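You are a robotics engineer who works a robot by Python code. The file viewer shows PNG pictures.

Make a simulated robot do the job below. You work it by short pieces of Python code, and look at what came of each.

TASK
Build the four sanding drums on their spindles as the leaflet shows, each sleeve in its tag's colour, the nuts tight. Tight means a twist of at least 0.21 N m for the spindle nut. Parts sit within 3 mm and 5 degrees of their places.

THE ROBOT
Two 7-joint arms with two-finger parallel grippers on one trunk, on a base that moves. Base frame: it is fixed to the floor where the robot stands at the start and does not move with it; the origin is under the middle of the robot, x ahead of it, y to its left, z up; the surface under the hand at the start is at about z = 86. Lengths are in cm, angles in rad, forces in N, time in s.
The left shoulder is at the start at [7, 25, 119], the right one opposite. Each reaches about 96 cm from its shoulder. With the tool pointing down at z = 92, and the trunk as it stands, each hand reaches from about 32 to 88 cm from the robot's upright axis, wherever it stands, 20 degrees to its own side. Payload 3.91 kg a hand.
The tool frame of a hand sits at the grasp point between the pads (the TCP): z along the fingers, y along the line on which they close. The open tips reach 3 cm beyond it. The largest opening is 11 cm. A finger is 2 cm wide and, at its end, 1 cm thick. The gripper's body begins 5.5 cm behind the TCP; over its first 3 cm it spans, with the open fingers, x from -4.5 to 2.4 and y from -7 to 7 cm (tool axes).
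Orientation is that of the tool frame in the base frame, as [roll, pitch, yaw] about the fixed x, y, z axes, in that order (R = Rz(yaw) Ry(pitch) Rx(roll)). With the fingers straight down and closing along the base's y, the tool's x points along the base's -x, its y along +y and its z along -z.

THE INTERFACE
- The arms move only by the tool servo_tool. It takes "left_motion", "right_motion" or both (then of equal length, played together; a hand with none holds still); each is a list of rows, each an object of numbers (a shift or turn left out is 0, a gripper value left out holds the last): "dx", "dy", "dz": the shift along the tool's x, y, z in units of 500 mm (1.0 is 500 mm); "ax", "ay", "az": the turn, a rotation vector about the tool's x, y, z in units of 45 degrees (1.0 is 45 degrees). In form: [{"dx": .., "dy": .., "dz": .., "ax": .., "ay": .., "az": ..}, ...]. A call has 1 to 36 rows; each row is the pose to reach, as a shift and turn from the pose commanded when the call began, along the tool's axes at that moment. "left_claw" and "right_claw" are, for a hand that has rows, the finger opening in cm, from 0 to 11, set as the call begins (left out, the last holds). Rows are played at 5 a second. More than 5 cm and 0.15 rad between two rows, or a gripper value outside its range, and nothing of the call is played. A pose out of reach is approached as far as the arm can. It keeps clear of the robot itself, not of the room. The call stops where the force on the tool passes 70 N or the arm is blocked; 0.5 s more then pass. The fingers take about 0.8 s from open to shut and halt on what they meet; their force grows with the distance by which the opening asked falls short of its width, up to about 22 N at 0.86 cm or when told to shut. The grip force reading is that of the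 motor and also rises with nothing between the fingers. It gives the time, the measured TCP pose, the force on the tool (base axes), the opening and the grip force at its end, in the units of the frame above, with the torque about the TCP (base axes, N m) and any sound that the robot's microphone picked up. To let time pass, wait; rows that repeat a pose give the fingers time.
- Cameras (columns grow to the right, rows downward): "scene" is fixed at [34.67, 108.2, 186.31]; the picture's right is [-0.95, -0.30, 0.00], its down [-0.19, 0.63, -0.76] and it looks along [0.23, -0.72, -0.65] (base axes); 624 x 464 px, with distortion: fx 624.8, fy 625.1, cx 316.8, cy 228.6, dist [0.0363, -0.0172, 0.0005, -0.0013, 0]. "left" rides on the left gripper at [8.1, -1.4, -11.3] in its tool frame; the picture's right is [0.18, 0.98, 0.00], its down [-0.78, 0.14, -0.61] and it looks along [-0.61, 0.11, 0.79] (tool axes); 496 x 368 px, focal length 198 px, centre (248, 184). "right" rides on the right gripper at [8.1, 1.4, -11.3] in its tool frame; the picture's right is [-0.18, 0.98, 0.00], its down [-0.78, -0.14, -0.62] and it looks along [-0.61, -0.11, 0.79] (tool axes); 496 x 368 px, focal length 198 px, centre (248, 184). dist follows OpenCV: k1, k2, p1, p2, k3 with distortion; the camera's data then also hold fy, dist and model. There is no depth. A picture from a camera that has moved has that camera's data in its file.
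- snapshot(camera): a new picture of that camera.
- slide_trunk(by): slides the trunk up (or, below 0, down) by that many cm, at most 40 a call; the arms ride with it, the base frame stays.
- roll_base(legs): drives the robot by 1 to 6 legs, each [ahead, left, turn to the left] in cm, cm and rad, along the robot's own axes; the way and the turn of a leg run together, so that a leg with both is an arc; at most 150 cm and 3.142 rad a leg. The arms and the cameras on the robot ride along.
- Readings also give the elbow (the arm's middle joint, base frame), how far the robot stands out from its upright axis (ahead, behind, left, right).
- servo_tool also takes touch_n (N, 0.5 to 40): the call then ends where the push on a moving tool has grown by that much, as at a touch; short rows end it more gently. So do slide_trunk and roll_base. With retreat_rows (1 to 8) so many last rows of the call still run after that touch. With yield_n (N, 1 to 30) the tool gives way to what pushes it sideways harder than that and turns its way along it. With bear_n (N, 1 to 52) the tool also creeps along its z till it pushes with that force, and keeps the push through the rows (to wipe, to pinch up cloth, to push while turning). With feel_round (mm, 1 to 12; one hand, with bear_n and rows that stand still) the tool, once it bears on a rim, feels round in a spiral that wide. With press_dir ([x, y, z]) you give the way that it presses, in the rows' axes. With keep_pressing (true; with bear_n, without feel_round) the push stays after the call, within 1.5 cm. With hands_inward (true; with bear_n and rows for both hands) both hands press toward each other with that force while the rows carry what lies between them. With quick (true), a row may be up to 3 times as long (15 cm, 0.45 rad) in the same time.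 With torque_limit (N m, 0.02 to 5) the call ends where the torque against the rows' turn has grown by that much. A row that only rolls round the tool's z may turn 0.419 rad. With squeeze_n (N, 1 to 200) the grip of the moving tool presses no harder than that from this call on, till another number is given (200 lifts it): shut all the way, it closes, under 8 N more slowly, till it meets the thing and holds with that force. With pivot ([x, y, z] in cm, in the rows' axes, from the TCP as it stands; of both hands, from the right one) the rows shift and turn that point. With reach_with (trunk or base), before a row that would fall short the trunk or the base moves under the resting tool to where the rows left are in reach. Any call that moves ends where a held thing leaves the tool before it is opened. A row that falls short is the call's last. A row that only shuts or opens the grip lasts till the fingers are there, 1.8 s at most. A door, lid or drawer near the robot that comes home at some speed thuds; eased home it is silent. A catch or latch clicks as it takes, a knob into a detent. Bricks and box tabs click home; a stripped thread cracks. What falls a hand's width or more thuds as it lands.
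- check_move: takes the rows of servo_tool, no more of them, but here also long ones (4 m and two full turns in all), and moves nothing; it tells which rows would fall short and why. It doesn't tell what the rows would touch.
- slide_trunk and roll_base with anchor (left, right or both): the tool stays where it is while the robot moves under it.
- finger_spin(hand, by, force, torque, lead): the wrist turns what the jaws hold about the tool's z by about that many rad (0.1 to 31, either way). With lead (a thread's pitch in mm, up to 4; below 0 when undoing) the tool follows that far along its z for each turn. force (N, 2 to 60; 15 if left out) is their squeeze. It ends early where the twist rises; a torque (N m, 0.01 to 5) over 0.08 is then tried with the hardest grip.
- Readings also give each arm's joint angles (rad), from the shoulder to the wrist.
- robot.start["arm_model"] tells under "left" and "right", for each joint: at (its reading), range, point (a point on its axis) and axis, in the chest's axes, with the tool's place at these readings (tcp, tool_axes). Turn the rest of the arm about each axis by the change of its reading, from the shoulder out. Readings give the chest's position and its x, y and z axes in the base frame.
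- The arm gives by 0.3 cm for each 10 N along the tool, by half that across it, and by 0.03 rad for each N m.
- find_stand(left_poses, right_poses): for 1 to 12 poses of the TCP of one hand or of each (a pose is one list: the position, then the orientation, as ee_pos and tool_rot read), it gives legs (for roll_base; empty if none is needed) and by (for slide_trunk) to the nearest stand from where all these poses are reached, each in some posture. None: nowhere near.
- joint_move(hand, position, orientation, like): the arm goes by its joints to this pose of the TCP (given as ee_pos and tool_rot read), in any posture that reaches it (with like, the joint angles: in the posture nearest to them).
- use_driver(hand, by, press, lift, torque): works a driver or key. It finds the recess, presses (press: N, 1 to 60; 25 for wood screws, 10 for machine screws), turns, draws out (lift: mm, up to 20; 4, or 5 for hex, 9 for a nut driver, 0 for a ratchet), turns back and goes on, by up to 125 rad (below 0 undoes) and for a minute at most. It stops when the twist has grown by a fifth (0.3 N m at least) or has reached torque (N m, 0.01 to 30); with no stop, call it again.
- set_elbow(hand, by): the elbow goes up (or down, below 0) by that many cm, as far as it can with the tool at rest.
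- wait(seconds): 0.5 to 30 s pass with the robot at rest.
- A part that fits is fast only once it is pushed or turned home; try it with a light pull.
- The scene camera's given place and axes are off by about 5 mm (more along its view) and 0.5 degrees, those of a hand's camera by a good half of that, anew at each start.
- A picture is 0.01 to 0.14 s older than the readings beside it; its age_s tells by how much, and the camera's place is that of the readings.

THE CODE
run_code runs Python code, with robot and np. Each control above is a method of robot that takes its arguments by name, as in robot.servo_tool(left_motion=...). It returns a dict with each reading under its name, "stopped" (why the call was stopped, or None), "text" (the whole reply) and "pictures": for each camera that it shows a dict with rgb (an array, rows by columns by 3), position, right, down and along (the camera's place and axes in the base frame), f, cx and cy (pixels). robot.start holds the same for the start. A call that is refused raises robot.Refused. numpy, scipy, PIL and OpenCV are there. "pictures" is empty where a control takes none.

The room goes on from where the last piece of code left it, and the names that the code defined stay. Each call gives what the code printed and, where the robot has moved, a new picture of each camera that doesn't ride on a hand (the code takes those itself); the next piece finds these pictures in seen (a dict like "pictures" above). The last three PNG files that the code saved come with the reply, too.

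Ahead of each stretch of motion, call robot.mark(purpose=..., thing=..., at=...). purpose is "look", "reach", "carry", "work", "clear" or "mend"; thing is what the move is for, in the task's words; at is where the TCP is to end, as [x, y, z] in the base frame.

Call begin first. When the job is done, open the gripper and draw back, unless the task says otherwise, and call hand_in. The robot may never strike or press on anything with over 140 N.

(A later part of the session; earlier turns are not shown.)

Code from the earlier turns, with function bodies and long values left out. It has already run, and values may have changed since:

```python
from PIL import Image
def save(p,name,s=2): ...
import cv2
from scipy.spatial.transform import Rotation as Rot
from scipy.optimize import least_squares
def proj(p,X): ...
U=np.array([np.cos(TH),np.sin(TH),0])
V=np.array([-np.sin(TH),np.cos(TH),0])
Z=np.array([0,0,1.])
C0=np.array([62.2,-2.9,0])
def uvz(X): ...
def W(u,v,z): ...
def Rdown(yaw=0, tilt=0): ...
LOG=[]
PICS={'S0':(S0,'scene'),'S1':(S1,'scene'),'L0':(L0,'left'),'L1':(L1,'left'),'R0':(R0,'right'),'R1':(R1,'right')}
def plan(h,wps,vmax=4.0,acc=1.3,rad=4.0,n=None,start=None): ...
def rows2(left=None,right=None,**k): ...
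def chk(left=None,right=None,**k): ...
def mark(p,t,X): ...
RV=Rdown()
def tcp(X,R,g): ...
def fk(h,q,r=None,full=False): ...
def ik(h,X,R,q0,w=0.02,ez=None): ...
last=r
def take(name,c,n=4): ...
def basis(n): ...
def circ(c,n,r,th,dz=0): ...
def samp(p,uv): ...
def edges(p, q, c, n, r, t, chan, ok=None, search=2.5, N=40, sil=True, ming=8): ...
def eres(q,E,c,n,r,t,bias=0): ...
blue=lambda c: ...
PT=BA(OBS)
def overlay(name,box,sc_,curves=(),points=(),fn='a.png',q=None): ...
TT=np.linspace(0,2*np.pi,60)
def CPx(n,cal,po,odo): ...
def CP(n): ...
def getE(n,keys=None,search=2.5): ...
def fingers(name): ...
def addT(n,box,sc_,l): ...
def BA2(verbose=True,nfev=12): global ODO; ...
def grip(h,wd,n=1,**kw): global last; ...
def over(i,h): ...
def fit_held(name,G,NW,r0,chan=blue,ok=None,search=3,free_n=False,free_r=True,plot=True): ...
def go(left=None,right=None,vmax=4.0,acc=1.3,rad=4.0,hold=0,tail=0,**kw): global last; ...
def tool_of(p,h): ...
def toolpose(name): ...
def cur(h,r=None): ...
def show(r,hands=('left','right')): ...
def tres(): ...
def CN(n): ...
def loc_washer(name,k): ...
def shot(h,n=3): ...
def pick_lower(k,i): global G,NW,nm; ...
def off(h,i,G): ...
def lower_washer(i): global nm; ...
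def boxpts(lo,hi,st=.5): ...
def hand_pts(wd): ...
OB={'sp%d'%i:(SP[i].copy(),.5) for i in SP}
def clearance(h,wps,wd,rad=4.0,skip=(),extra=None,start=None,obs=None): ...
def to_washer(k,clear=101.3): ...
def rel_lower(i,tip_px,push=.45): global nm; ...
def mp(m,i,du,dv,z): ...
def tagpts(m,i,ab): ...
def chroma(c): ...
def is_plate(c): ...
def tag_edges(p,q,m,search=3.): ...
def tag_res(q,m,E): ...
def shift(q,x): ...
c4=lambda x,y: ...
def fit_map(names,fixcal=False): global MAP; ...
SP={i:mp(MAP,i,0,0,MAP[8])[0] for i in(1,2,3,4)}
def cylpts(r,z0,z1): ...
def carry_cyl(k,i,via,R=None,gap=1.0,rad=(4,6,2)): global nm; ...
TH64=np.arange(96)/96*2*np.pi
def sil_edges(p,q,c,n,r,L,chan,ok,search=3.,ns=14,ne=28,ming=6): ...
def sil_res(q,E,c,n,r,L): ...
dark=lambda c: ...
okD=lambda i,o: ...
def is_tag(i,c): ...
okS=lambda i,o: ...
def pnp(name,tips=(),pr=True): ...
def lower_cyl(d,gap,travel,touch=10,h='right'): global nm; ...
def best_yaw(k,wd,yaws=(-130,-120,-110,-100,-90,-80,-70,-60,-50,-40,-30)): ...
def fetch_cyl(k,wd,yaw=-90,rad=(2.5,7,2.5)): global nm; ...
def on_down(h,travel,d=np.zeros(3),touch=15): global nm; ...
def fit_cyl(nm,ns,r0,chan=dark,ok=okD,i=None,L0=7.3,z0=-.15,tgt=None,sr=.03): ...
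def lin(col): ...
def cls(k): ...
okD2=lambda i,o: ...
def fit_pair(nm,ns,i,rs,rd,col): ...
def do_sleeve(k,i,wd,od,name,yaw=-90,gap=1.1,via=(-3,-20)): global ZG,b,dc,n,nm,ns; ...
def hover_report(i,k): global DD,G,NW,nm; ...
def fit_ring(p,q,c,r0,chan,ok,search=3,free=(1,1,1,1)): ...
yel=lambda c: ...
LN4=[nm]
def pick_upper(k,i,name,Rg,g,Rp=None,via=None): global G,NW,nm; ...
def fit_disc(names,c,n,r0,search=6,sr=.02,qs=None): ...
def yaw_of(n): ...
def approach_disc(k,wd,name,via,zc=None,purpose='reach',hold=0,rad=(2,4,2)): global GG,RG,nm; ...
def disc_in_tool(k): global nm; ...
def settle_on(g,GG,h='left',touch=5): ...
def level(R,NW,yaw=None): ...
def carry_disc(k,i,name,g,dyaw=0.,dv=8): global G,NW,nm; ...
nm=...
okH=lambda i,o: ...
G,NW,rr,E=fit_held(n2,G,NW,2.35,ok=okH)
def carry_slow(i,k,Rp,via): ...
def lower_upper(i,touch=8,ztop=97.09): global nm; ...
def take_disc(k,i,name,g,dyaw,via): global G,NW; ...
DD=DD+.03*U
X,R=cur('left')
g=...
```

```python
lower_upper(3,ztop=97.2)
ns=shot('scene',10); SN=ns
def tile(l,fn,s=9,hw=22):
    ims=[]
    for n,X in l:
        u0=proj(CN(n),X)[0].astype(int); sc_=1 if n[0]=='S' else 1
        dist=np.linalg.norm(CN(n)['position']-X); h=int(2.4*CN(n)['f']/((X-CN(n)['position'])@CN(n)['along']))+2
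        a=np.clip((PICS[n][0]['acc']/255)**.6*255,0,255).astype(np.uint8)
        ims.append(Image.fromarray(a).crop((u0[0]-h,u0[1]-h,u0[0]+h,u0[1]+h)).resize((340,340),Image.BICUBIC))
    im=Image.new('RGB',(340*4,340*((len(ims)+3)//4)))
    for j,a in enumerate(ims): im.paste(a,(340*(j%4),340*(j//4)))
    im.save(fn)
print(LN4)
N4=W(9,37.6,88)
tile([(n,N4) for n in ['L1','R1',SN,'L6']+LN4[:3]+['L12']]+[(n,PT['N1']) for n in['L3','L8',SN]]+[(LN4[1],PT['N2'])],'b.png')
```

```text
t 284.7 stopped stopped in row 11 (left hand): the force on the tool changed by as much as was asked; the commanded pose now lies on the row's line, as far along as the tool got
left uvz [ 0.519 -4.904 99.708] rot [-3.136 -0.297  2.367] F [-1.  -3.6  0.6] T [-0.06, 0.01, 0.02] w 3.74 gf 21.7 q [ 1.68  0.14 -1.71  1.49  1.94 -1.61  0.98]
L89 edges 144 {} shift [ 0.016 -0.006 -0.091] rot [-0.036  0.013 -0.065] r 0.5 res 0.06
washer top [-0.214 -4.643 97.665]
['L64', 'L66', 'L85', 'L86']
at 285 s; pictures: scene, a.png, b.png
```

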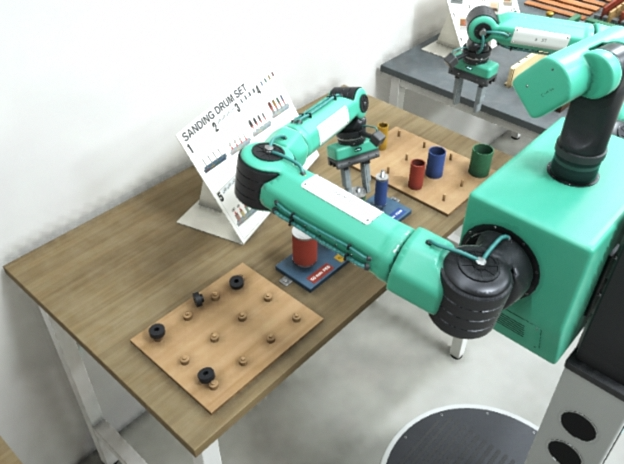

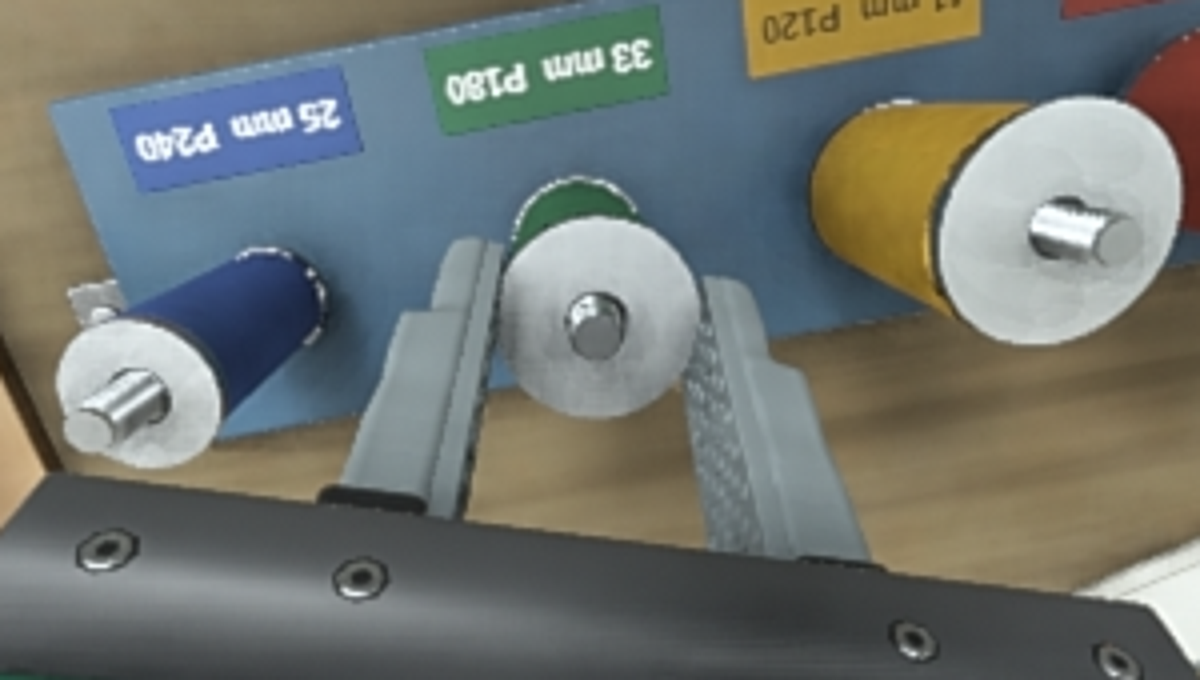

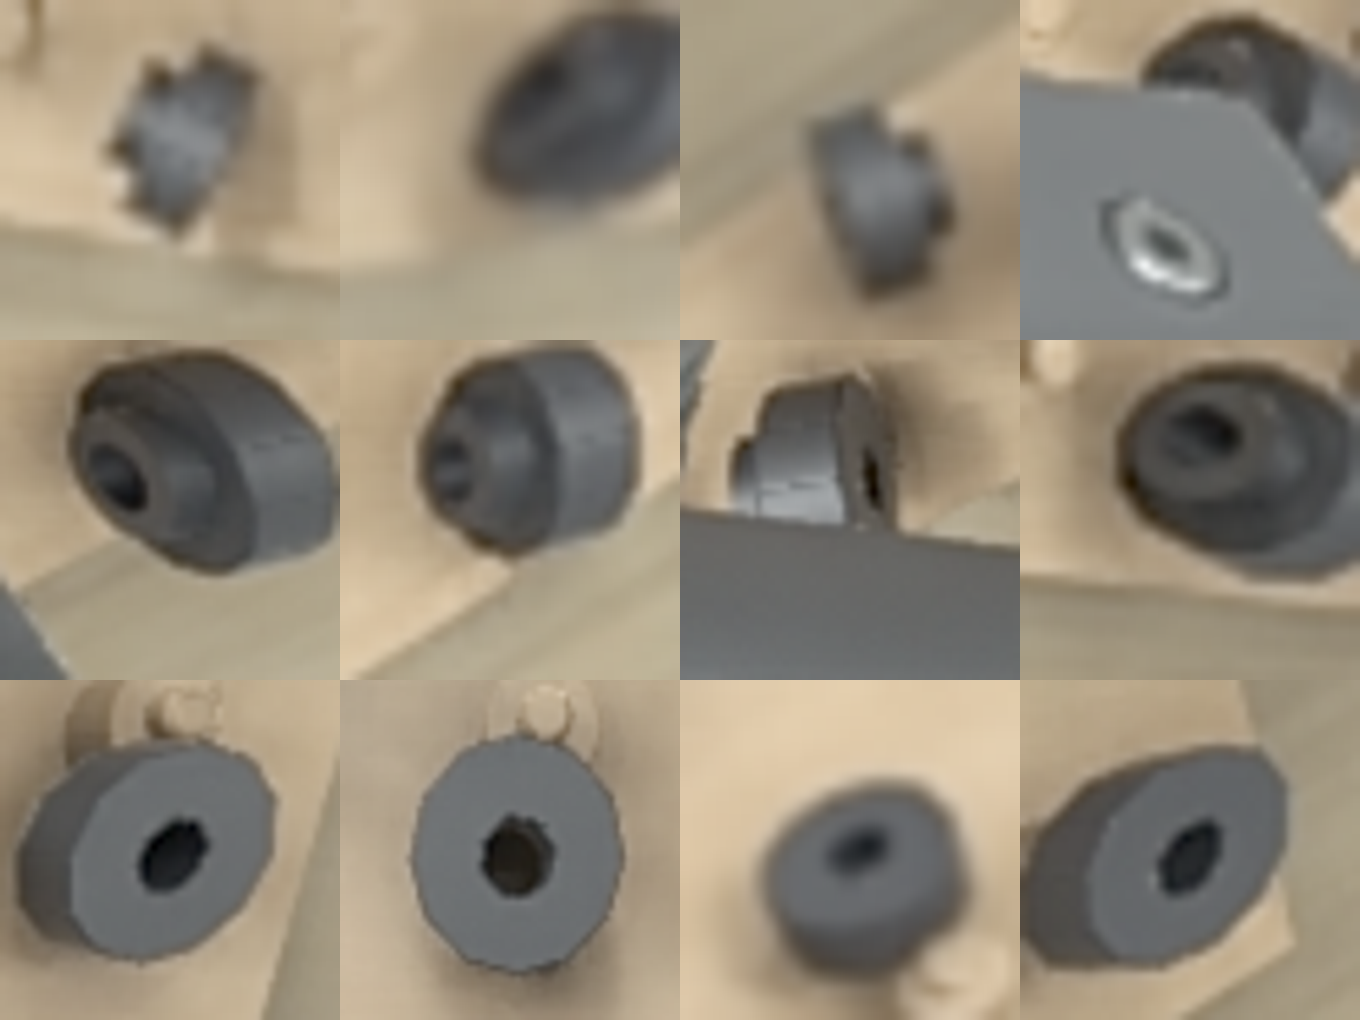

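```python
okN=lambda i,o:(i.max()<95 and i.max()-i.min()<25 and o[0]>o[2]*1.25 and o[0]>i[0]+30)
redc=lambda c:-c[...,0]
NUT=np.array([1.48,1.2,.9,.7])
def nut_edges(p,q,c,n,dm,se,ok=None):
    ok=ok or okN; n=n/np.linalg.norm(n)
    Eh=sil_edges(p,q,c,n,dm[0],dm[1],redc,ok,se,ns=4,ne=24); En=sil_edges(p,q,c-n*dm[1],n,dm[2],dm[3],redc,ok,se,ns=3,ne=16)
    hull=lambda c_,r_,L:cv2.convexHull(np.vstack([proj(q,circ(c_,n,r_,TH64)),proj(q,circ(c_,n,r_,TH64,L))]).astype(np.float32))
    Hh,Hn=hull(c,dm[0],dm[1]),hull(c-n*dm[1],dm[2],dm[3])
    Eh=Eh[[cv2.pointPolygonTest(Hn,(float(e[1]),float(e[2])),True)<-1.2 for e in Eh]] if len(Eh) else Eh
    En=En[[cv2.pointPolygonTest(Hh,(float(e[1]),float(e[2])),True)<-1.2 for e in En]] if len(En) else En
    return Eh,En
def fit_nut(names,c,n,fd=False,sn=1.,se0=4,qs={},show_=None):
    a,b_,n=basis(n); x0=np.r_[c,0,0,NUT]; x=x0.copy(); vs=[(PICS[k][0],qs.get(k) or CN(k)) for k in names]
    nn=lambda x:(n+a*x[3]+b_*x[4])/np.linalg.norm(n+a*x[3]+b_*x[4])
    x=np.r_[x,np.zeros(3*len(vs))]; x0=x.copy(); sg=np.r_[[5]*3,sn,sn,[.2 if fd else .001]*4,[.07]*(3*len(vs))]
    Q=lambda x:[shift(q,np.r_[x[9+3*j:12+3*j],0,0,0]) for j,(p,q) in enumerate(vs)]
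    for se in(se0,3,2,1.5):
        EE=[nut_edges(p,qq,x[:3],nn(x),x[5:9],se) for (p,_),qq in zip(vs,Q(x))]
        def f(x):
            res=[(x-x0)/sg]
            for q,(Eh,En) in zip(Q(x),EE):
                if len(Eh): res.append((sil_res(q,Eh,x[:3],nn(x),x[5],x[6])-.1)/.4)
                if len(En): res.append((sil_res(q,En,x[:3]-nn(x)*x[6],nn(x),x[7],x[8])-.1)/.4)
            return np.concatenate(res)
        so=least_squares(f,x,loss='soft_l1',x_scale='jac'); x=so.x
    print('nut top',uvz(x[:3]),'n',uvz(C0+nn(x)),'dims',x[5:9],[(len(a),len(b)) for a,b in EE],np.median(abs(so.fun)).round(2))
    if show_:
        ims=[]
        for k,q in zip(names,Q(x)):
            u0=proj(q,x[:3]-nn(x))[0].astype(int); h=int(2.6*q['f']/((x[:3]-q['position'])@q['along']))+2
            overlay(k,(u0[0]-h,u0[1]-h,u0[0]+h,u0[1]+h),170/h,[circ(x[:3],nn(x),x[5],TT),circ(x[:3],nn(x),x[5],TT,x[6]),circ(x[:3],nn(x),x[7],TT,x[6]+x[8])],q=q,fn=show_); ims.append(Image.open(show_).copy())
        im=Image.new('RGB',(340*min(4,len(ims)),340*((len(ims)+3)//4)))
        for j,a_ in enumerate(ims): im.paste(a_,(340*(j%4),340*(j//4)))
        im.save(show_)
    return x[:3],nn(x),x[5:9]
NS={}
c,n,dm=fit_nut(['L1',SN,'L64','L66','L85','L12'],W(9.1,38.6,88.2),.45*U+.89*V,fd=True,show_='a.png'); NS['N4']=(c,n); NUT=dm
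NS['N1']=fit_nut(['L1',SN,'L2','L3','L8'],PT['N1'],Z)[:2]
NS['N2']=fit_nut(['L1',SN,'L6','L66','L85','L86'],PT['N2'],Z)[:2]
NS['N3']=fit_nut(['L1',SN,'L2','L66','L63','L12'],PT['N3'],Z)[:2]
im=Image.fromarray(PICS['R24'][0]['rgb']).crop((370,30,496,245)).rotate(90,expand=True); im=im.resize((im.width*6,im.height*6),Image.BICUBIC); im.save('b.png')
A=Image.fromarray(PICS['L14'][0]['rgb']).crop((240,150,305,205)).resize((650,550),Image.BICUBIC);B=Image.fromarray(PICS['L20'][0]['rgb']).crop((240,160,305,215)).resize((650,550),Image.BICUBIC)
im=Image.new('RGB',(1300,550)); im.paste(A,(0,0)); im.paste(B,(650,0)); im.save('c.png')
```

```text
nut top [ 8.22  38.498 88.278] n [ 0.384  0.922 -0.054] dims [1.545 1.076 0.978 0.586] [(48, 2), (48, 3), (45, 3), (40, 1), (22, 5), (44, 0)] 0.3
nut top [-8.079 49.097 88.971] n [ 0.223 -0.001  0.975] dims [1.545 1.076 0.978 0.586] [(40, 0), (40, 0), (43, 0), (45, 0), (28, 0)] 0.35
nut top [ 6.608 49.186 89.659] n [-0.01  -0.015  1.   ] dims [1.545 1.076 0.978 0.586] [(39, 0), (38, 0), (43, 0), (44, 0), (52, 0), (52, 0)] 0.27
nut top [ 5.715 28.962 88.781] n [-0.107  0.139  0.984] dims [1.545 1.076 0.978 0.586] [(36, 0), (38, 0), (10, 0), (46, 0), (24, 0), (39, 0)] 0.26
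at 285 s; pictures: a.png, b.png, c.png
```

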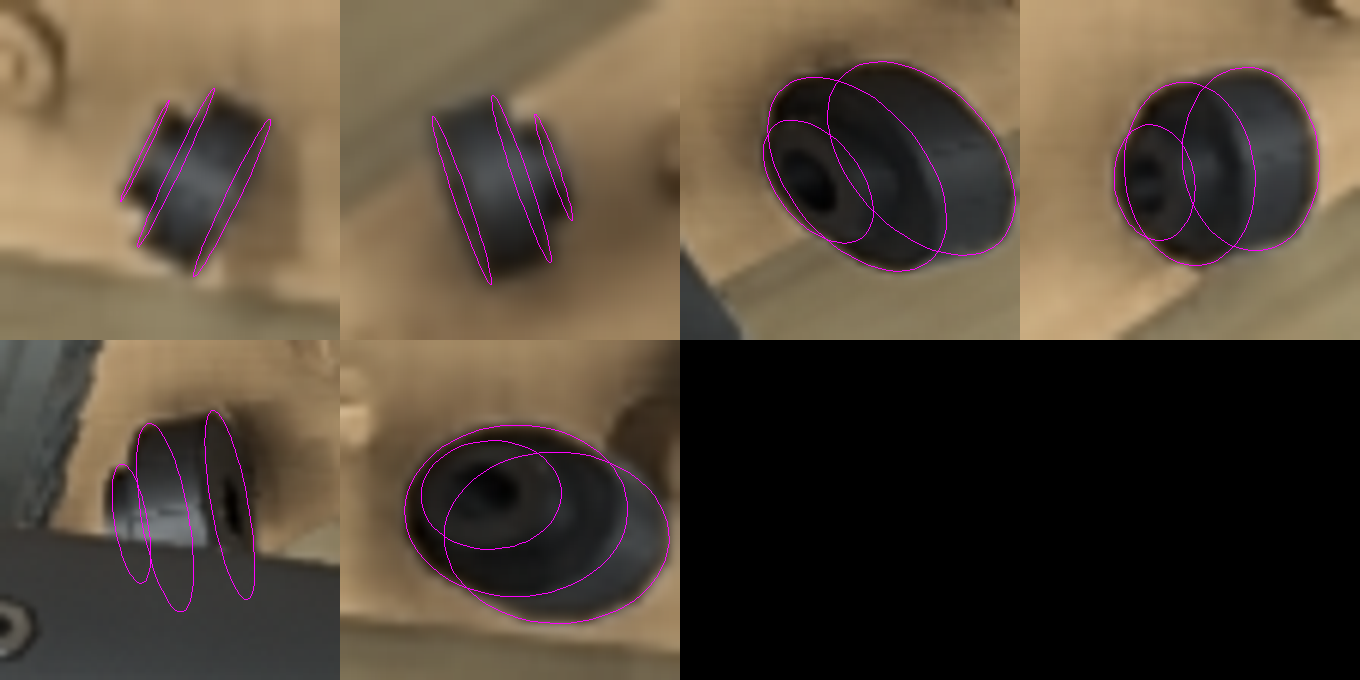

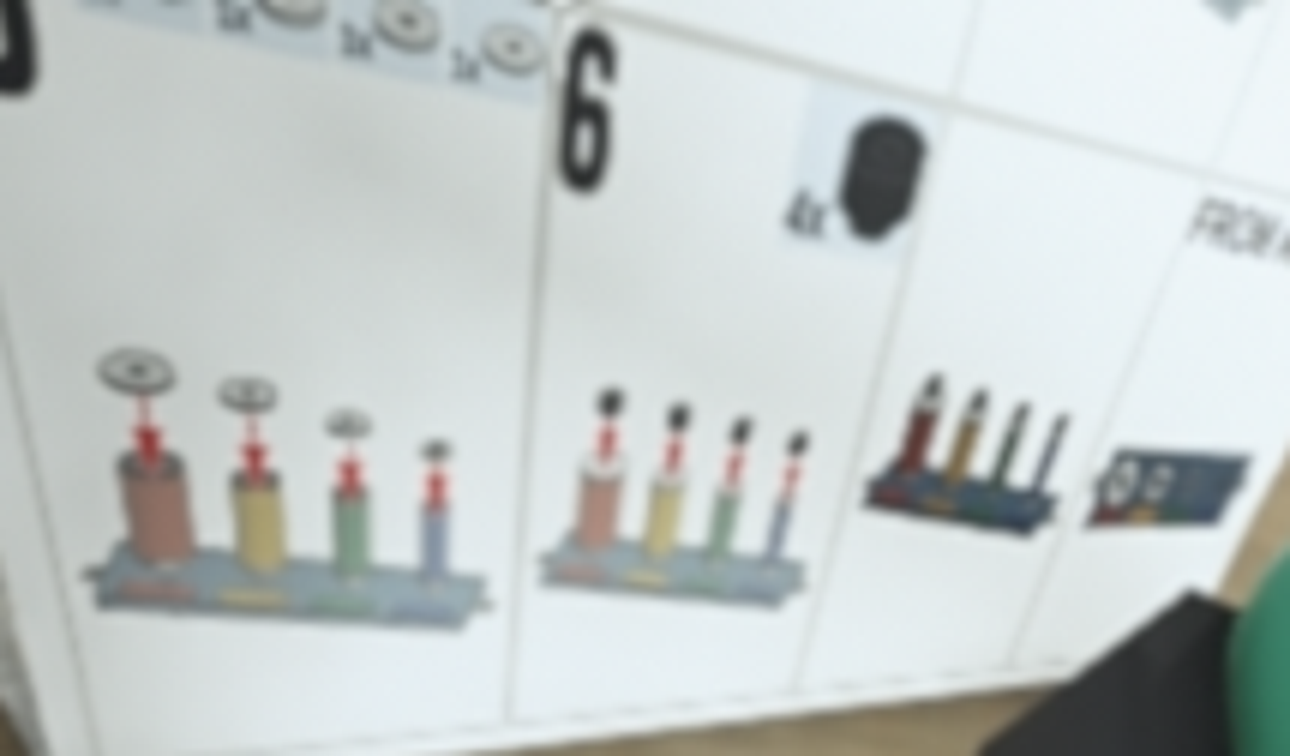

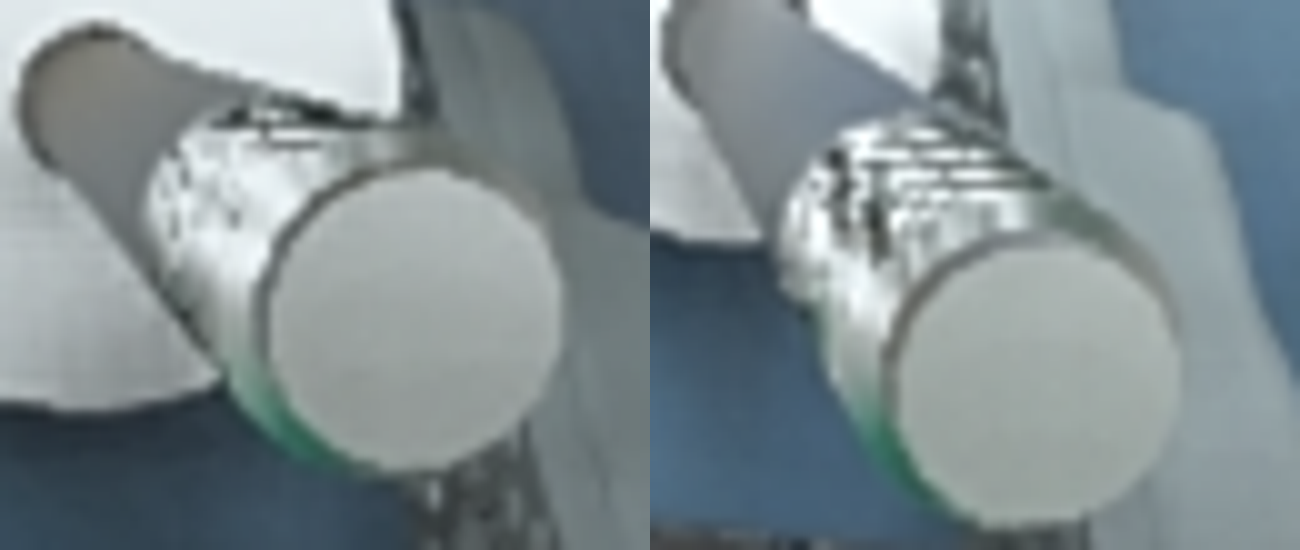

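```python
OB['on3']=(np.r_[SP[3][:2],97.1],1.95)
NUT=np.array([1.54,1.12,.97,.75])
for k,(c,n) in NS.items(): OB[k]=(np.r_[(c-.5*n)[:2],c[2]+(1.55 if k=='N4' else .3)],1.65)
GN=np.array([0,0,1.75])   # the nut's top in the tool frame: tips 1.3-1.4 below it
def nut_in_tool(k,extra=(),sn=.03):
    global nm
    nm=shot('left'); c,n=NS[k]; X,R=toolpose(nm); q=CN(nm); p=PICS[nm][0]; a,b_,n=basis(n); x=np.r_[c,0,0]; x0=x.copy()
    nn=lambda x:(n+a*x[3]+b_*x[4])/np.linalg.norm(n+a*x[3]+b_*x[4])
    for se in(5,3,1.5):
        Eh,En=nut_edges(p,q,x[:3],nn(x),NUT,se)
        so=least_squares(lambda x:np.r_[(sil_res(q,Eh,x[:3],nn(x),NUT[0],NUT[1])-.1)/.5,(x-x0)/[.3,.3,.07,sn,sn]],x,loss='soft_l1'); x=so.x
    g=R.T@(x[:3]-X); print('nut top in tool',g,'n',R.T@nn(x),'moved',uvz(C0+x[:3]-c),len(Eh),'z reading',last['left_ee_pos'][2],X[2].round(2))
    u0=proj(q,x[:3])[0].astype(int); overlay(nm,(u0[0]-60,u0[1]-45,u0[0]+60,u0[1]+40),7,[circ(x[:3],nn(x),NUT[0],TT),circ(x[:3],nn(x),NUT[0],TT,NUT[1]),circ(x[:3],nn(x),.5,TT)],Eh[:,1:3],q=q)
    return g,R.T@nn(x)
def approach_nut(k,wd,Rg,via,hold=3,rad=(2,9,2),g=None):
    global RG
    RG=Rg; c,n=NS[k]; g=GN if g is None else g
    wp=via+[(tcp(c+7*n,Rg,g),Rg),(tcp(c+1.9*n,Rg,g),Rg)]; rad=rad[-(len(wp)-1):]
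    chk(left=wp,rad=rad); c1=clearance('left',wp,wd,rad); c2=clearance('left',[(tcp(c,Rg,g),Rg)],wd,start=wp[-1],skip=[k])
    if min(c1,c2)<.25: print('NOT MOVED'); return False
    mark('reach','spindle nut',tcp(c,Rg,g)); go(left=wp,rad=rad,hold=hold,left_claw=wd); return True
X,R=cur('left'); NS['N2']=(NS['N2'][0],Z.copy())
if approach_nut('N2',5.4,RV,[(X+4.8*Z,R),(W(3,30,104.5),RV)]):
    g,NW=nut_in_tool('N2'); settle_on(g,GN,touch=4); g,NW=nut_in_tool('N2')
```

```text
every row is in reach
clearance {'sp1': 2.84, 'sp2': 2.67, 'sp3': 2.14, 'on2': 2.94, 'on3': 0.69, 'peg23': 2.7, 'N2': 1.1}
clearance {'peg22': 2.8, 'peg23': 1.7}
t 290.6 stopped None
left uvz [ 6.968 49.381 93.482] rot [3.141 0.004 2.7  ] F [ 0.3 -0.6 -0.6] T [0.0, 0.01, 0.01] w 5.39 gf 0.1 q [ 1.64  1.18 -1.81  1.57  1.59 -1.39  0.38]
nut top in tool [ 0.399 -0.037  3.741] n [ 0.001 -0.009 -1.   ] moved [-0.025  0.161  0.08 ] 51 z reading 93.43 93.48
t 292.1 stopped None
left uvz [ 6.613 49.245 91.309] rot [3.141 0.002 2.707] F [ 0.  -0.1 -0.4] T [0.02, -0.04, 0.0] w 5.39 gf 0.0 q [ 1.61  1.18 -1.81  1.58  1.58 -1.36  0.4 ]
nut top in tool [-0.087  0.061  1.704] n [ 0.003 -0.006 -1.   ] moved [ 0.096  0.122 -0.054] 52 z reading 91.35 91.31
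at 292 s; pictures: scene, a.png
```

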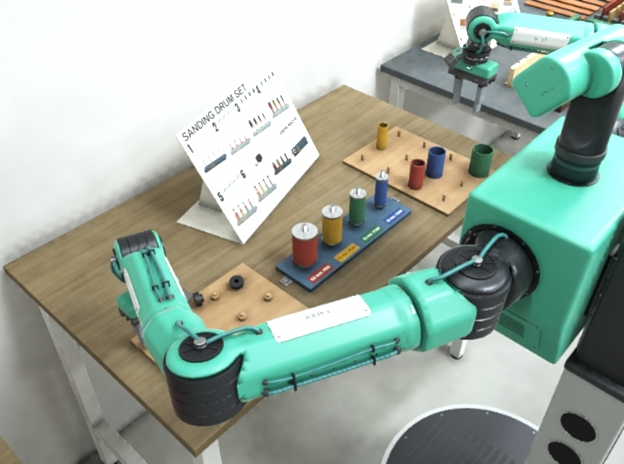

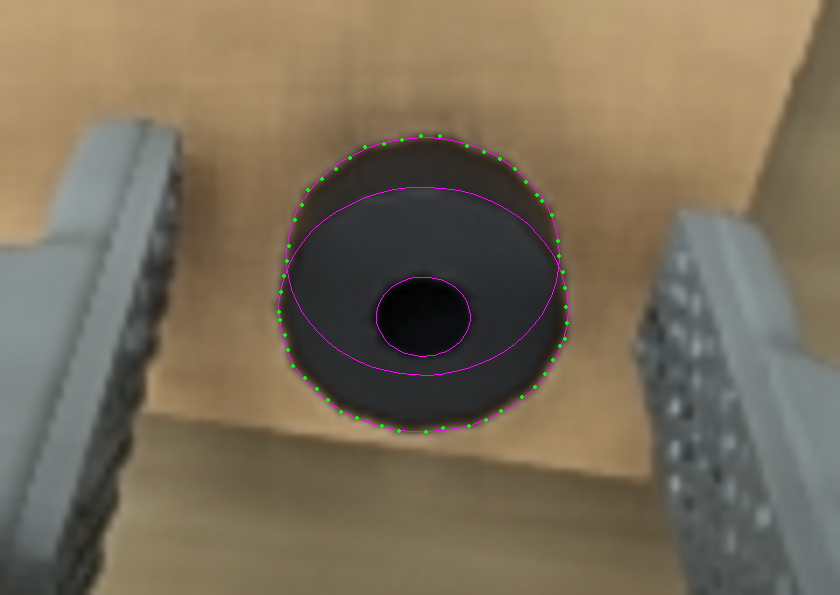

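```python
HN=1.95
okN2=lambda i,o:(i.max()<95 and i.max()-i.min()<25 and o.mean()>i.mean()+35)
def held_nut(i,g,nw,sn=.01):
    global nm,DD,G,NW
    nm=shot('left'); X,R=toolpose(nm); q,xs,_=pnp(nm); X=X+xs[:3]; p=PICS[nm][0]; a,b_,n=basis(R@nw); x=np.r_[X+R@g,0,0]; x0=x.copy()
    nn=lambda x:(n+a*x[3]+b_*x[4])/np.linalg.norm(n+a*x[3]+b_*x[4])
    for se in(4,2.5,1.5):
        Eh=sil_edges(p,q,x[:3],nn(x),NUT[0],NUT[1],dark,okN2,se,ns=4,ne=30)
        Ho=edges(p,q,x[:3],nn(x),.5,0,dark,lambda i,o:o.mean()>i.mean()+12,min(se,2),N=24,sil=False,ming=2)
        so=least_squares(lambda x:np.r_[(sil_res(q,Eh,x[:3],nn(x),NUT[0],NUT[1])-.1)/.5,eres(q,Ho,x[:3],nn(x),.5,0)/.6,(x-x0)/[.3,.3,.05,sn,sn]],x,loss='soft_l1'); x=so.x
    G=R.T@(x[:3]-X); NW=R.T@nn(x); bt=x[:3]-nn(x)*HN; DD=SP[i]-bt
    print('G',G,'NW',NW,'foot',uvz(bt),'offset',uvz(C0+DD),'lean',np.degrees(uvz(C0+nn(x))[:2]),len(Eh),len(Ho))
    u0=proj(q,x[:3])[0].astype(int); overlay(nm,(u0[0]-60,u0[1]-55,u0[0]+60,u0[1]+40),7,[circ(x[:3],nn(x),NUT[0],TT),circ(x[:3],nn(x),NUT[0],TT,NUT[1]),circ(x[:3],nn(x),.5,TT),circ(SP[i],Z,.42,TT),circ(np.r_[SP[i][:2],97.09],Z,OB['on%d'%i][1],TT)],np.vstack([Eh[:,1:3],Ho[:,2:4]]),q=q)
def take_nut(k,i,g,nw,Rp=None):
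    r=grip('left',0,n=2); OB.pop(k,None)
    if not 2.8<r['left_grip_width']<3.2: print('GRIP?'); return
    X,R=cur('left'); g=np.array([g[0],0,g[2]]); Rp=RV if Rp is None else Rp; top=SP[i]+Z*(HN+.8)
    mark('carry','spindle nut',tcp(top-Z,Rp,g))
    wp=[(X+4.5*Z,R),(tcp(W(0,21,103.3),Rp,g),Rp),(tcp(top+1.6*Z,Rp,g),Rp),(tcp(top,Rp,g),Rp)]; rad=[3,4,1.4]
    chk(left=wp,rad=rad,vmax=2.5,acc=.4)
    if clearance('left',wp,3.1,rad,skip=[p for p in OB if p[0]=='p'],extra=circ(g,nw,1.,TT,HN))<.5: print('NOT MOVED'); return
    r=go(left=wp,rad=rad,vmax=2.5,acc=.4)
    if not r['stopped']: held_nut(i,g,nw)
take_nut('N2',1,g,NW)
```

```text
t 292.9 stopped None
left uvz [ 6.624 49.384 91.453] rot [ 3.139 -0.     2.709] F [0.2 0.2 0.7] T [0.0, 0.02, 0.02] w 3.08 gf 22.0 q [ 1.61  1.18 -1.81  1.58  1.58 -1.36  0.4 ]
every row is in reach
clearance {'sp1': 0.9, 'on1': 2.46}
t 298.5 stopped None
left uvz [ -0.536  13.554 103.102] rot [-3.14  -0.002  2.699] F [-0.1 -0.5 -0.9] T [-0.01, 0.02, -0.02] w 3.08 gf 22.0 q [ 1.79  0.68 -1.72  1.98  1.73 -1.49  1.28]
L93 edges 122 {} shift [-0.121 -0.058  0.055] rot [-0.038  0.034  0.016] r 0.5 res 0.07
G [-0.14  -0.005  1.714] NW [ 0.003 -0.005 -1.   ] foot [-0.518 13.494 99.492] offset [ 0.274  0.159 -0.724] lean [-0.086 -0.182] 61 24
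at 299 s; pictures: scene, a.png
```

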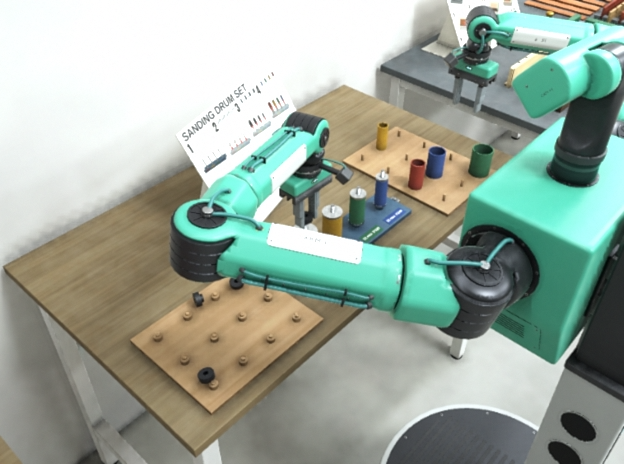

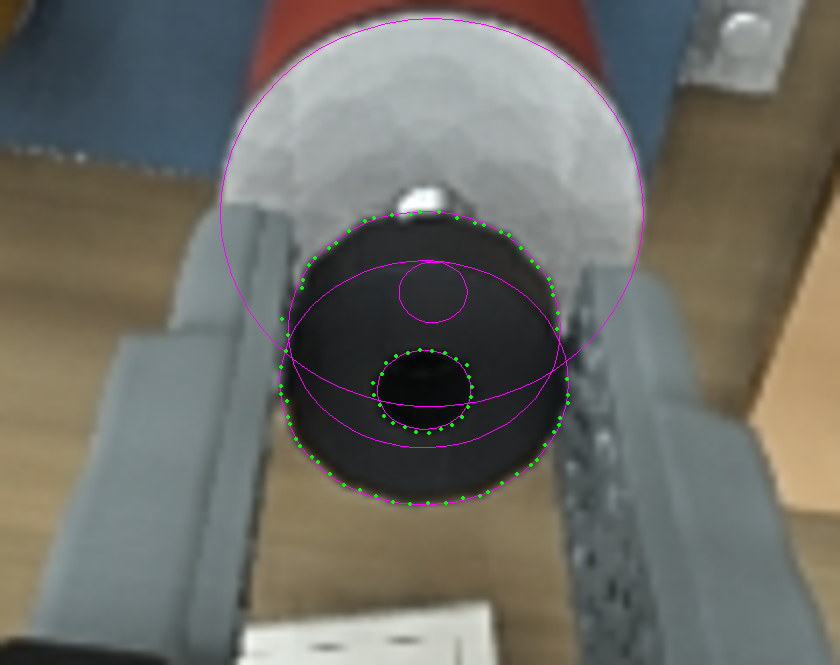

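```python
def nudge(d,**k):
    X,R=cur('left'); return go(left=[(X+d,R)],vmax=.4,acc=.25,**k)
nudge(np.r_[DD[:2],DD[2]+.3]); held_nut(1,G,NW)
```

```text
t 299.3 stopped None
left uvz [ -0.267  13.733 102.802] rot [-3.14  -0.004  2.701] F [ 0.5 -0.1  1.1] T [0.01, 0.0, 0.0] w 3.08 gf 22.2 q [ 1.78  0.68 -1.72  1.98  1.72 -1.49  1.27]
L94 edges 120 {} shift [-0.156 -0.046  0.042] rot [-0.018  0.027 -0.057] r 0.5 res 0.08
G [-0.144 -0.01   1.719] NW [ 0.004 -0.004 -1.   ] foot [-0.287 13.678 99.175] offset [ 0.043 -0.024 -0.407] lean [ 0.022 -0.145] 60 24
at 299 s; pictures: scene, a.png
```

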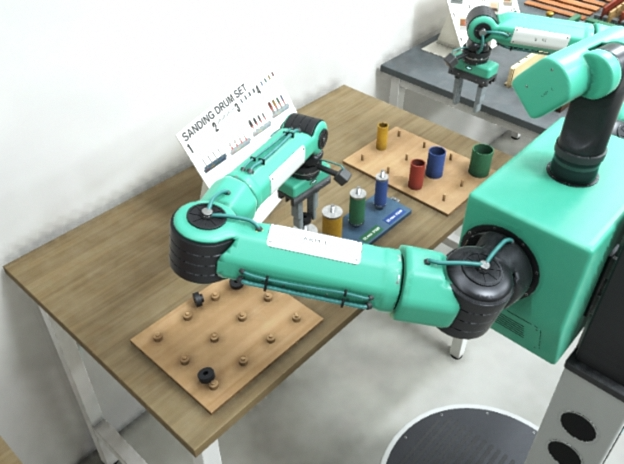

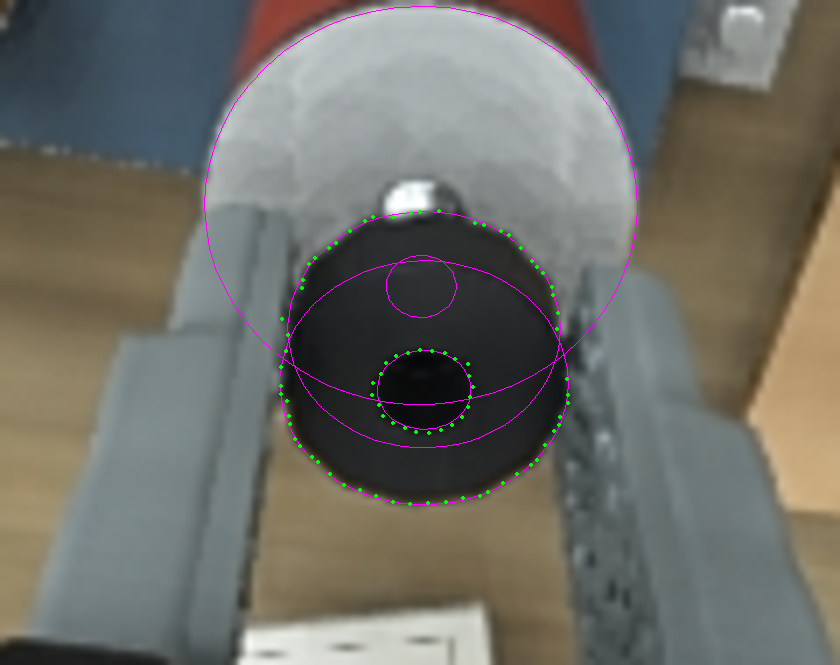

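```python
X,R=cur('left')
r=go(left=[(X+np.r_[DD[:2],-2.0],R)],vmax=.2,acc=.2,touch_n=5); held_nut(1,G,NW); print(r['text'][-300:])
```

```text
t 302.2 stopped stopped in row 12 (left hand): the force on the tool changed by as much as was asked; the commanded pose now lies on the row's line, as far along as the tool got
left uvz [ -0.474  13.583 101.097] rot [-3.134 -0.005  2.699] F [-0.8 -4.1  0.1] T [-0.07, 0.05, 0.0] w 3.08 gf 21.2 q [ 1.76  0.68 -1.73  1.98  1.69 -1.47  1.27]
L95 edges 116 {} shift [ 0.031  0.065 -0.016] rot [ 0.008 -0.009 -0.012] r 0.5 res 0.06
G [-0.138  0.001  1.717] NW [ 0.002 -0.002 -1.   ] foot [-0.321 13.624 97.413] offset [0.078 0.03  1.355] lean [0.191 0.325] 55 14
.8, 71.3]
chest position: [15.45, 18.7, 117.86]
chest axes: [[0.9073, -0.4205, -0.0033], [0.4205, 0.9073, 0.0015], [0.0024, -0.0027, 1.0]]
stopped in row 12 (left hand): the force on the tool changed by as much as was asked; the commanded pose now lies on the row's line, as far along as the tool got
at 302 s; pictures: scene, a.png
```

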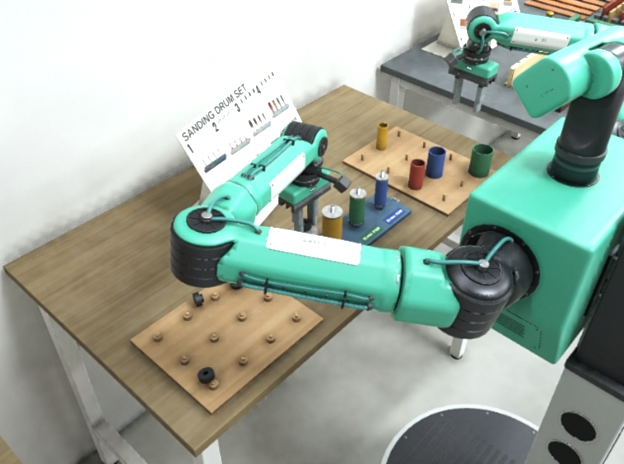

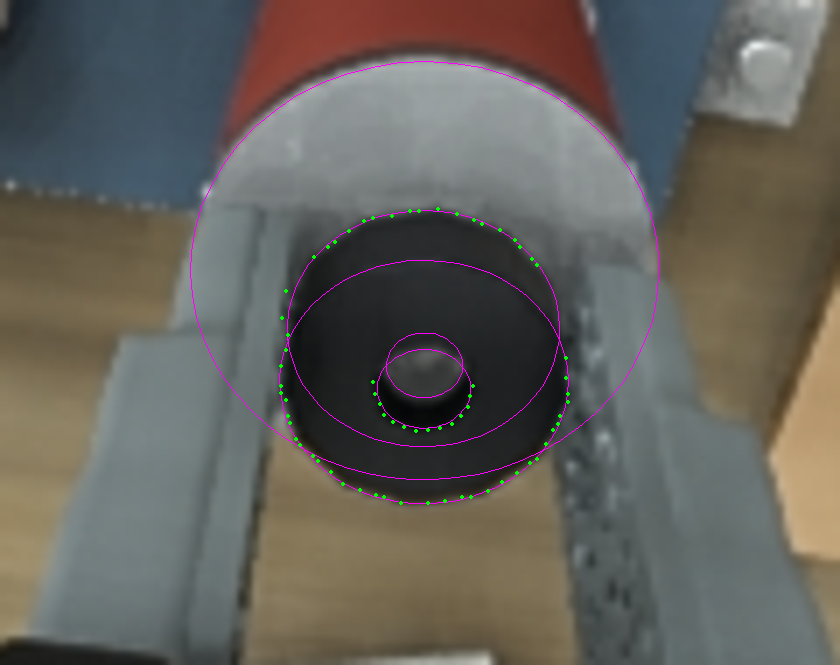

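```python
mark('work','spindle nut',cur('left')[0]-.3*Z)
r=robot.finger_spin(hand='left',by=6.3,force=15,torque=0.3,lead=1.5); last=r; LOG.append(r)
print(r['text']); print({k:v for k,v in r.items() if not k.startswith(('left','right')) and k not in('text','pictures')})
def free_nut(i,z0):
    # the nut's height on its spindle, from the hand picture
    global nm
    nm=shot('left'); q,xs,_=pnp(nm); p=PICS[nm][0]; x=np.r_[SP[i][:2],z0]; x0=x.copy()
    for se in(5,2.5,1.5):
        Eh=sil_edges(p,q,x,Z,NUT[0],NUT[1],dark,okN2,se,ns=4,ne=30)
        Ho=edges(p,q,x,Z,.5,0,dark,lambda i,o:o.mean()>i.mean()+12,min(se,2),N=24,sil=False,ming=2)
        x=least_squares(lambda x:np.r_[(sil_res(q,Eh,x,Z,NUT[0],NUT[1])-.1)/.5,eres(q,Ho,x,Z,.5,0)/.6,(x-x0)/[.015,.015,1]],x,loss='soft_l1').x
    X,R=toolpose(nm); print('nut top',uvz(x),'in tool',R.T@(x-X-xs[:3]),len(Eh))
    u0=proj(q,x)[0].astype(int); overlay(nm,(u0[0]-60,u0[1]-55,u0[0]+60,u0[1]+40),7,[circ(x,Z,NUT[0],TT),circ(x,Z,NUT[0],TT,NUT[1]),circ(SP[i],Z,.42,TT)],Eh[:,1:3],q=q); return x
free_nut(1,99.2)
```

```text
time: 319.5
left_ee_pos: [67.81, 9.57, 100.95]
left_tool_rot: [-3.134, -0.004, -0.463]
left_contact_force: [0.2, 0.9, 0.1]
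left_mean force: [-0.11, 0.41, -0.11]
left_torque: [-0.01, 0.01, 0.0]
left_grip_width: 4.82
left_gripper_force: 0.0
left_joint angles: [1.424, 0.663, -1.337, 1.979, 1.511, -1.751, -1.874]
left_elbow: [71.2, 45.84, 113.64]
right_ee_pos: [40.61, -41.78, 107.74]
right_tool_rot: [3.141, -0.004, 1.134]
right_contact_force: [0.6, 0.5, 1.2]
right_mean force: [-0.09, 0.19, -0.25]
right_torque: [0.02, 0.01, 0.01]
right_grip_width: 5.06
right_gripper_force: 0.1
right_joint angles: [2.096, 1.346, -1.929, 1.958, -1.407, 1.667, -0.969]
right_elbow: [3.84, -45.72, 123.02]
trunk travel left (down, up): [-61.5, 32.5]
robot x, y, heading: [14.88, 18.77, -0.436]
stands out: [62.4, 29.0, 55.5, 71.2]
chest position: [15.47, 18.72, 117.96]
chest axes: [[0.9073, -0.4204, -0.0034], [0.4204, 0.9073, 0.001], [0.0027, -0.0023, 1.0]]
fingers rolled: 6.301
strokes: 3
{'stopped': None, 'time': 319.5, 'trunk travel left (down, up)': [-61.5, 32.5], 'robot x, y, heading': [14.88, 18.77, -0.436], 'stands out': [62.4, 29.0, 55.5, 71.2], 'chest position': [15.47, 18.72, 117.96], 'chest axes': [[0.9073, -0.4204, -0.0034], [0.4204, 0.9073, 0.001], [0.0027, -0.0023, 1.0]], 'fingers rolled': 6.301, 'strokes': 3}
L96 edges 16 {} shift [ 0.021 -0.019  0.016] rot [-0.01   0.002 -0.002] r 0.5 res 0.06
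nut top [-0.237 13.654 99.167] in tool [0.027 0.022 1.756] 19
at 320 s; pictures: scene, a.png
```

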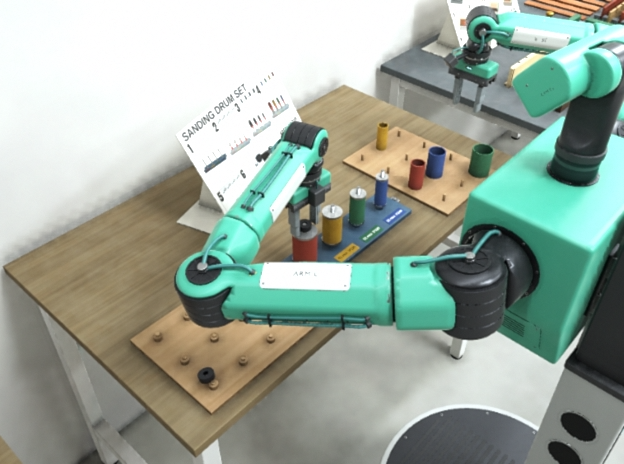

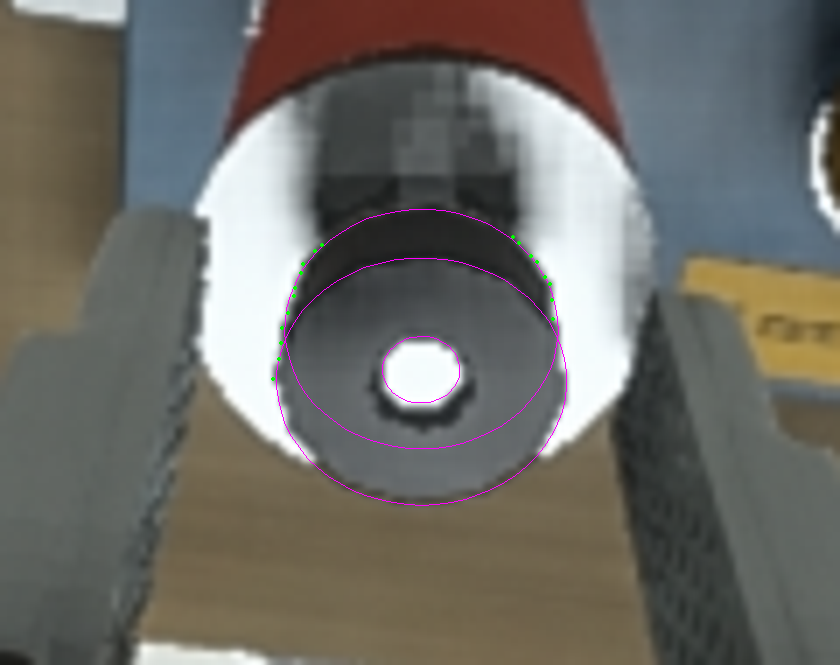

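```python
def spin(by,**k):
    global last
    r=robot.finger_spin(hand='left',by=by,force=15,torque=0.3,lead=1.5,**k); last=r; LOG.append(r)
    for ln in r['text'].split('\n'):
        if not ln.startswith(('right','chest','stands','robot x','trunk')): print(ln)
    return r
r=spin(19); free_nut(1,99.05)
```

```text
time: 383.1
left_ee_pos: [67.78, 9.57, 100.78]
left_tool_rot: [3.14, -0.001, -0.47]
left_contact_force: [-0.5, 0.1, 0.0]
left_mean force: [-0.35, -0.3, -0.13]
left_torque: [0.0, 0.0, -0.03]
left_grip_width: 4.84
left_gripper_force: 0.1
left_joint angles: [1.279, 0.628, -1.161, 1.979, 1.436, -1.874, -1.895]
left_elbow: [70.75, 45.64, 109.03]
fingers rolled: 15.708
strokes: 7
stopped: the twist at the wrist rose to the torque asked for
L97 edges 17 {} shift [-0.076  0.008 -0.05 ] rot [ 0.012  0.002 -0.019] r 0.5 res 0.08
nut top [-0.26  13.701 98.699] in tool [0.024 0.027 2.042] 20
at 383 s; pictures: scene, a.png
```

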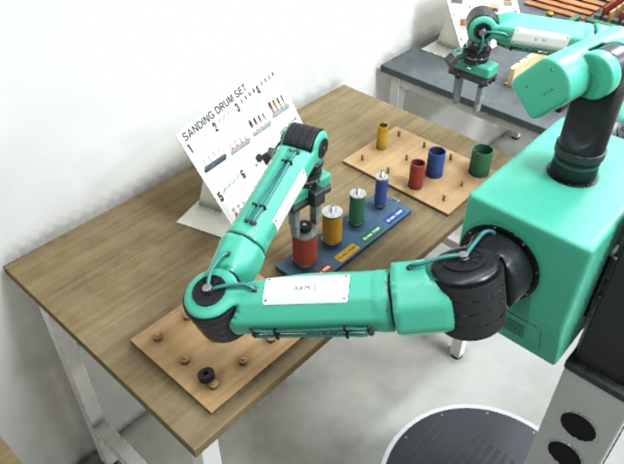

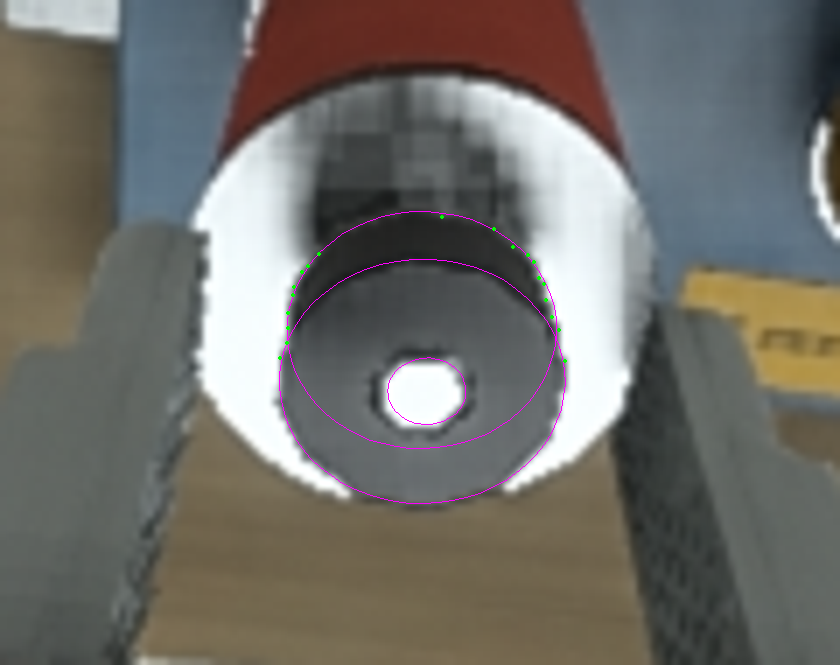

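```python
HN=1.66; NUT=np.array([1.54,1.08,.97,.58])
OB['nut1']=(np.r_[SP[1][:2],98.8],1.6)
def aligned(n,yaw):
    ax=np.cross(Z,n); return Rot.from_rotvec(ax/max(np.linalg.norm(ax),1e-9)*np.arccos(n[2])).as_matrix()@Rdown(yaw)
c,n=NS['N3']; Rg=aligned(n,yaw_of(n)); print(np.degrees(yaw_of(n)))
X,R=cur('left')
if approach_nut('N3',4.9,Rg,[(X+3.5*Z,R),(W(3,22,103.5),Rdown(np.radians(-110)))],hold=0,rad=(1.5,4,2)):
    LN3=shot('left'); NS['N3']=fit_nut(['L1',SN,'L2','L66','L12',LN3],*NS['N3'],show_='b.png')[:2]
    g,NW=nut_in_tool('N3')
```

```text
-52.266481077378174
every row is in reach
clearance {'sp1': 1.89, 'on1': 0.69, 'peg20': 2.08, 'peg21': 2.07, 'N3': 0.88, 'nut1': 0.78}
clearance {'peg20': 1.36, 'peg21': 1.94}
t 388.1 stopped None
left uvz [ 5.314 29.358 92.413] rot [3.14  0.181 1.793] F [-0.4  0.5 -0.7] T [0.0, 0.0, -0.01] w 4.84 gf 0.0 q [ 1.2   1.02 -1.27  1.88  1.39 -1.42 -0.09]
nut top [ 5.67  29.03  88.927] n [-0.094  0.156  0.983] dims [1.541 1.08  0.97  0.58 ] [(35, 0), (38, 0), (11, 0), (48, 0), (41, 0), (46, 0)] 0.29
nut top in tool [0.195 0.142 3.43 ] n [ 0.013  0.028 -1.   ] moved [0.022 0.083 0.078] 46 z reading 92.2 92.41
at 388 s; pictures: scene, b.png, a.png
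```

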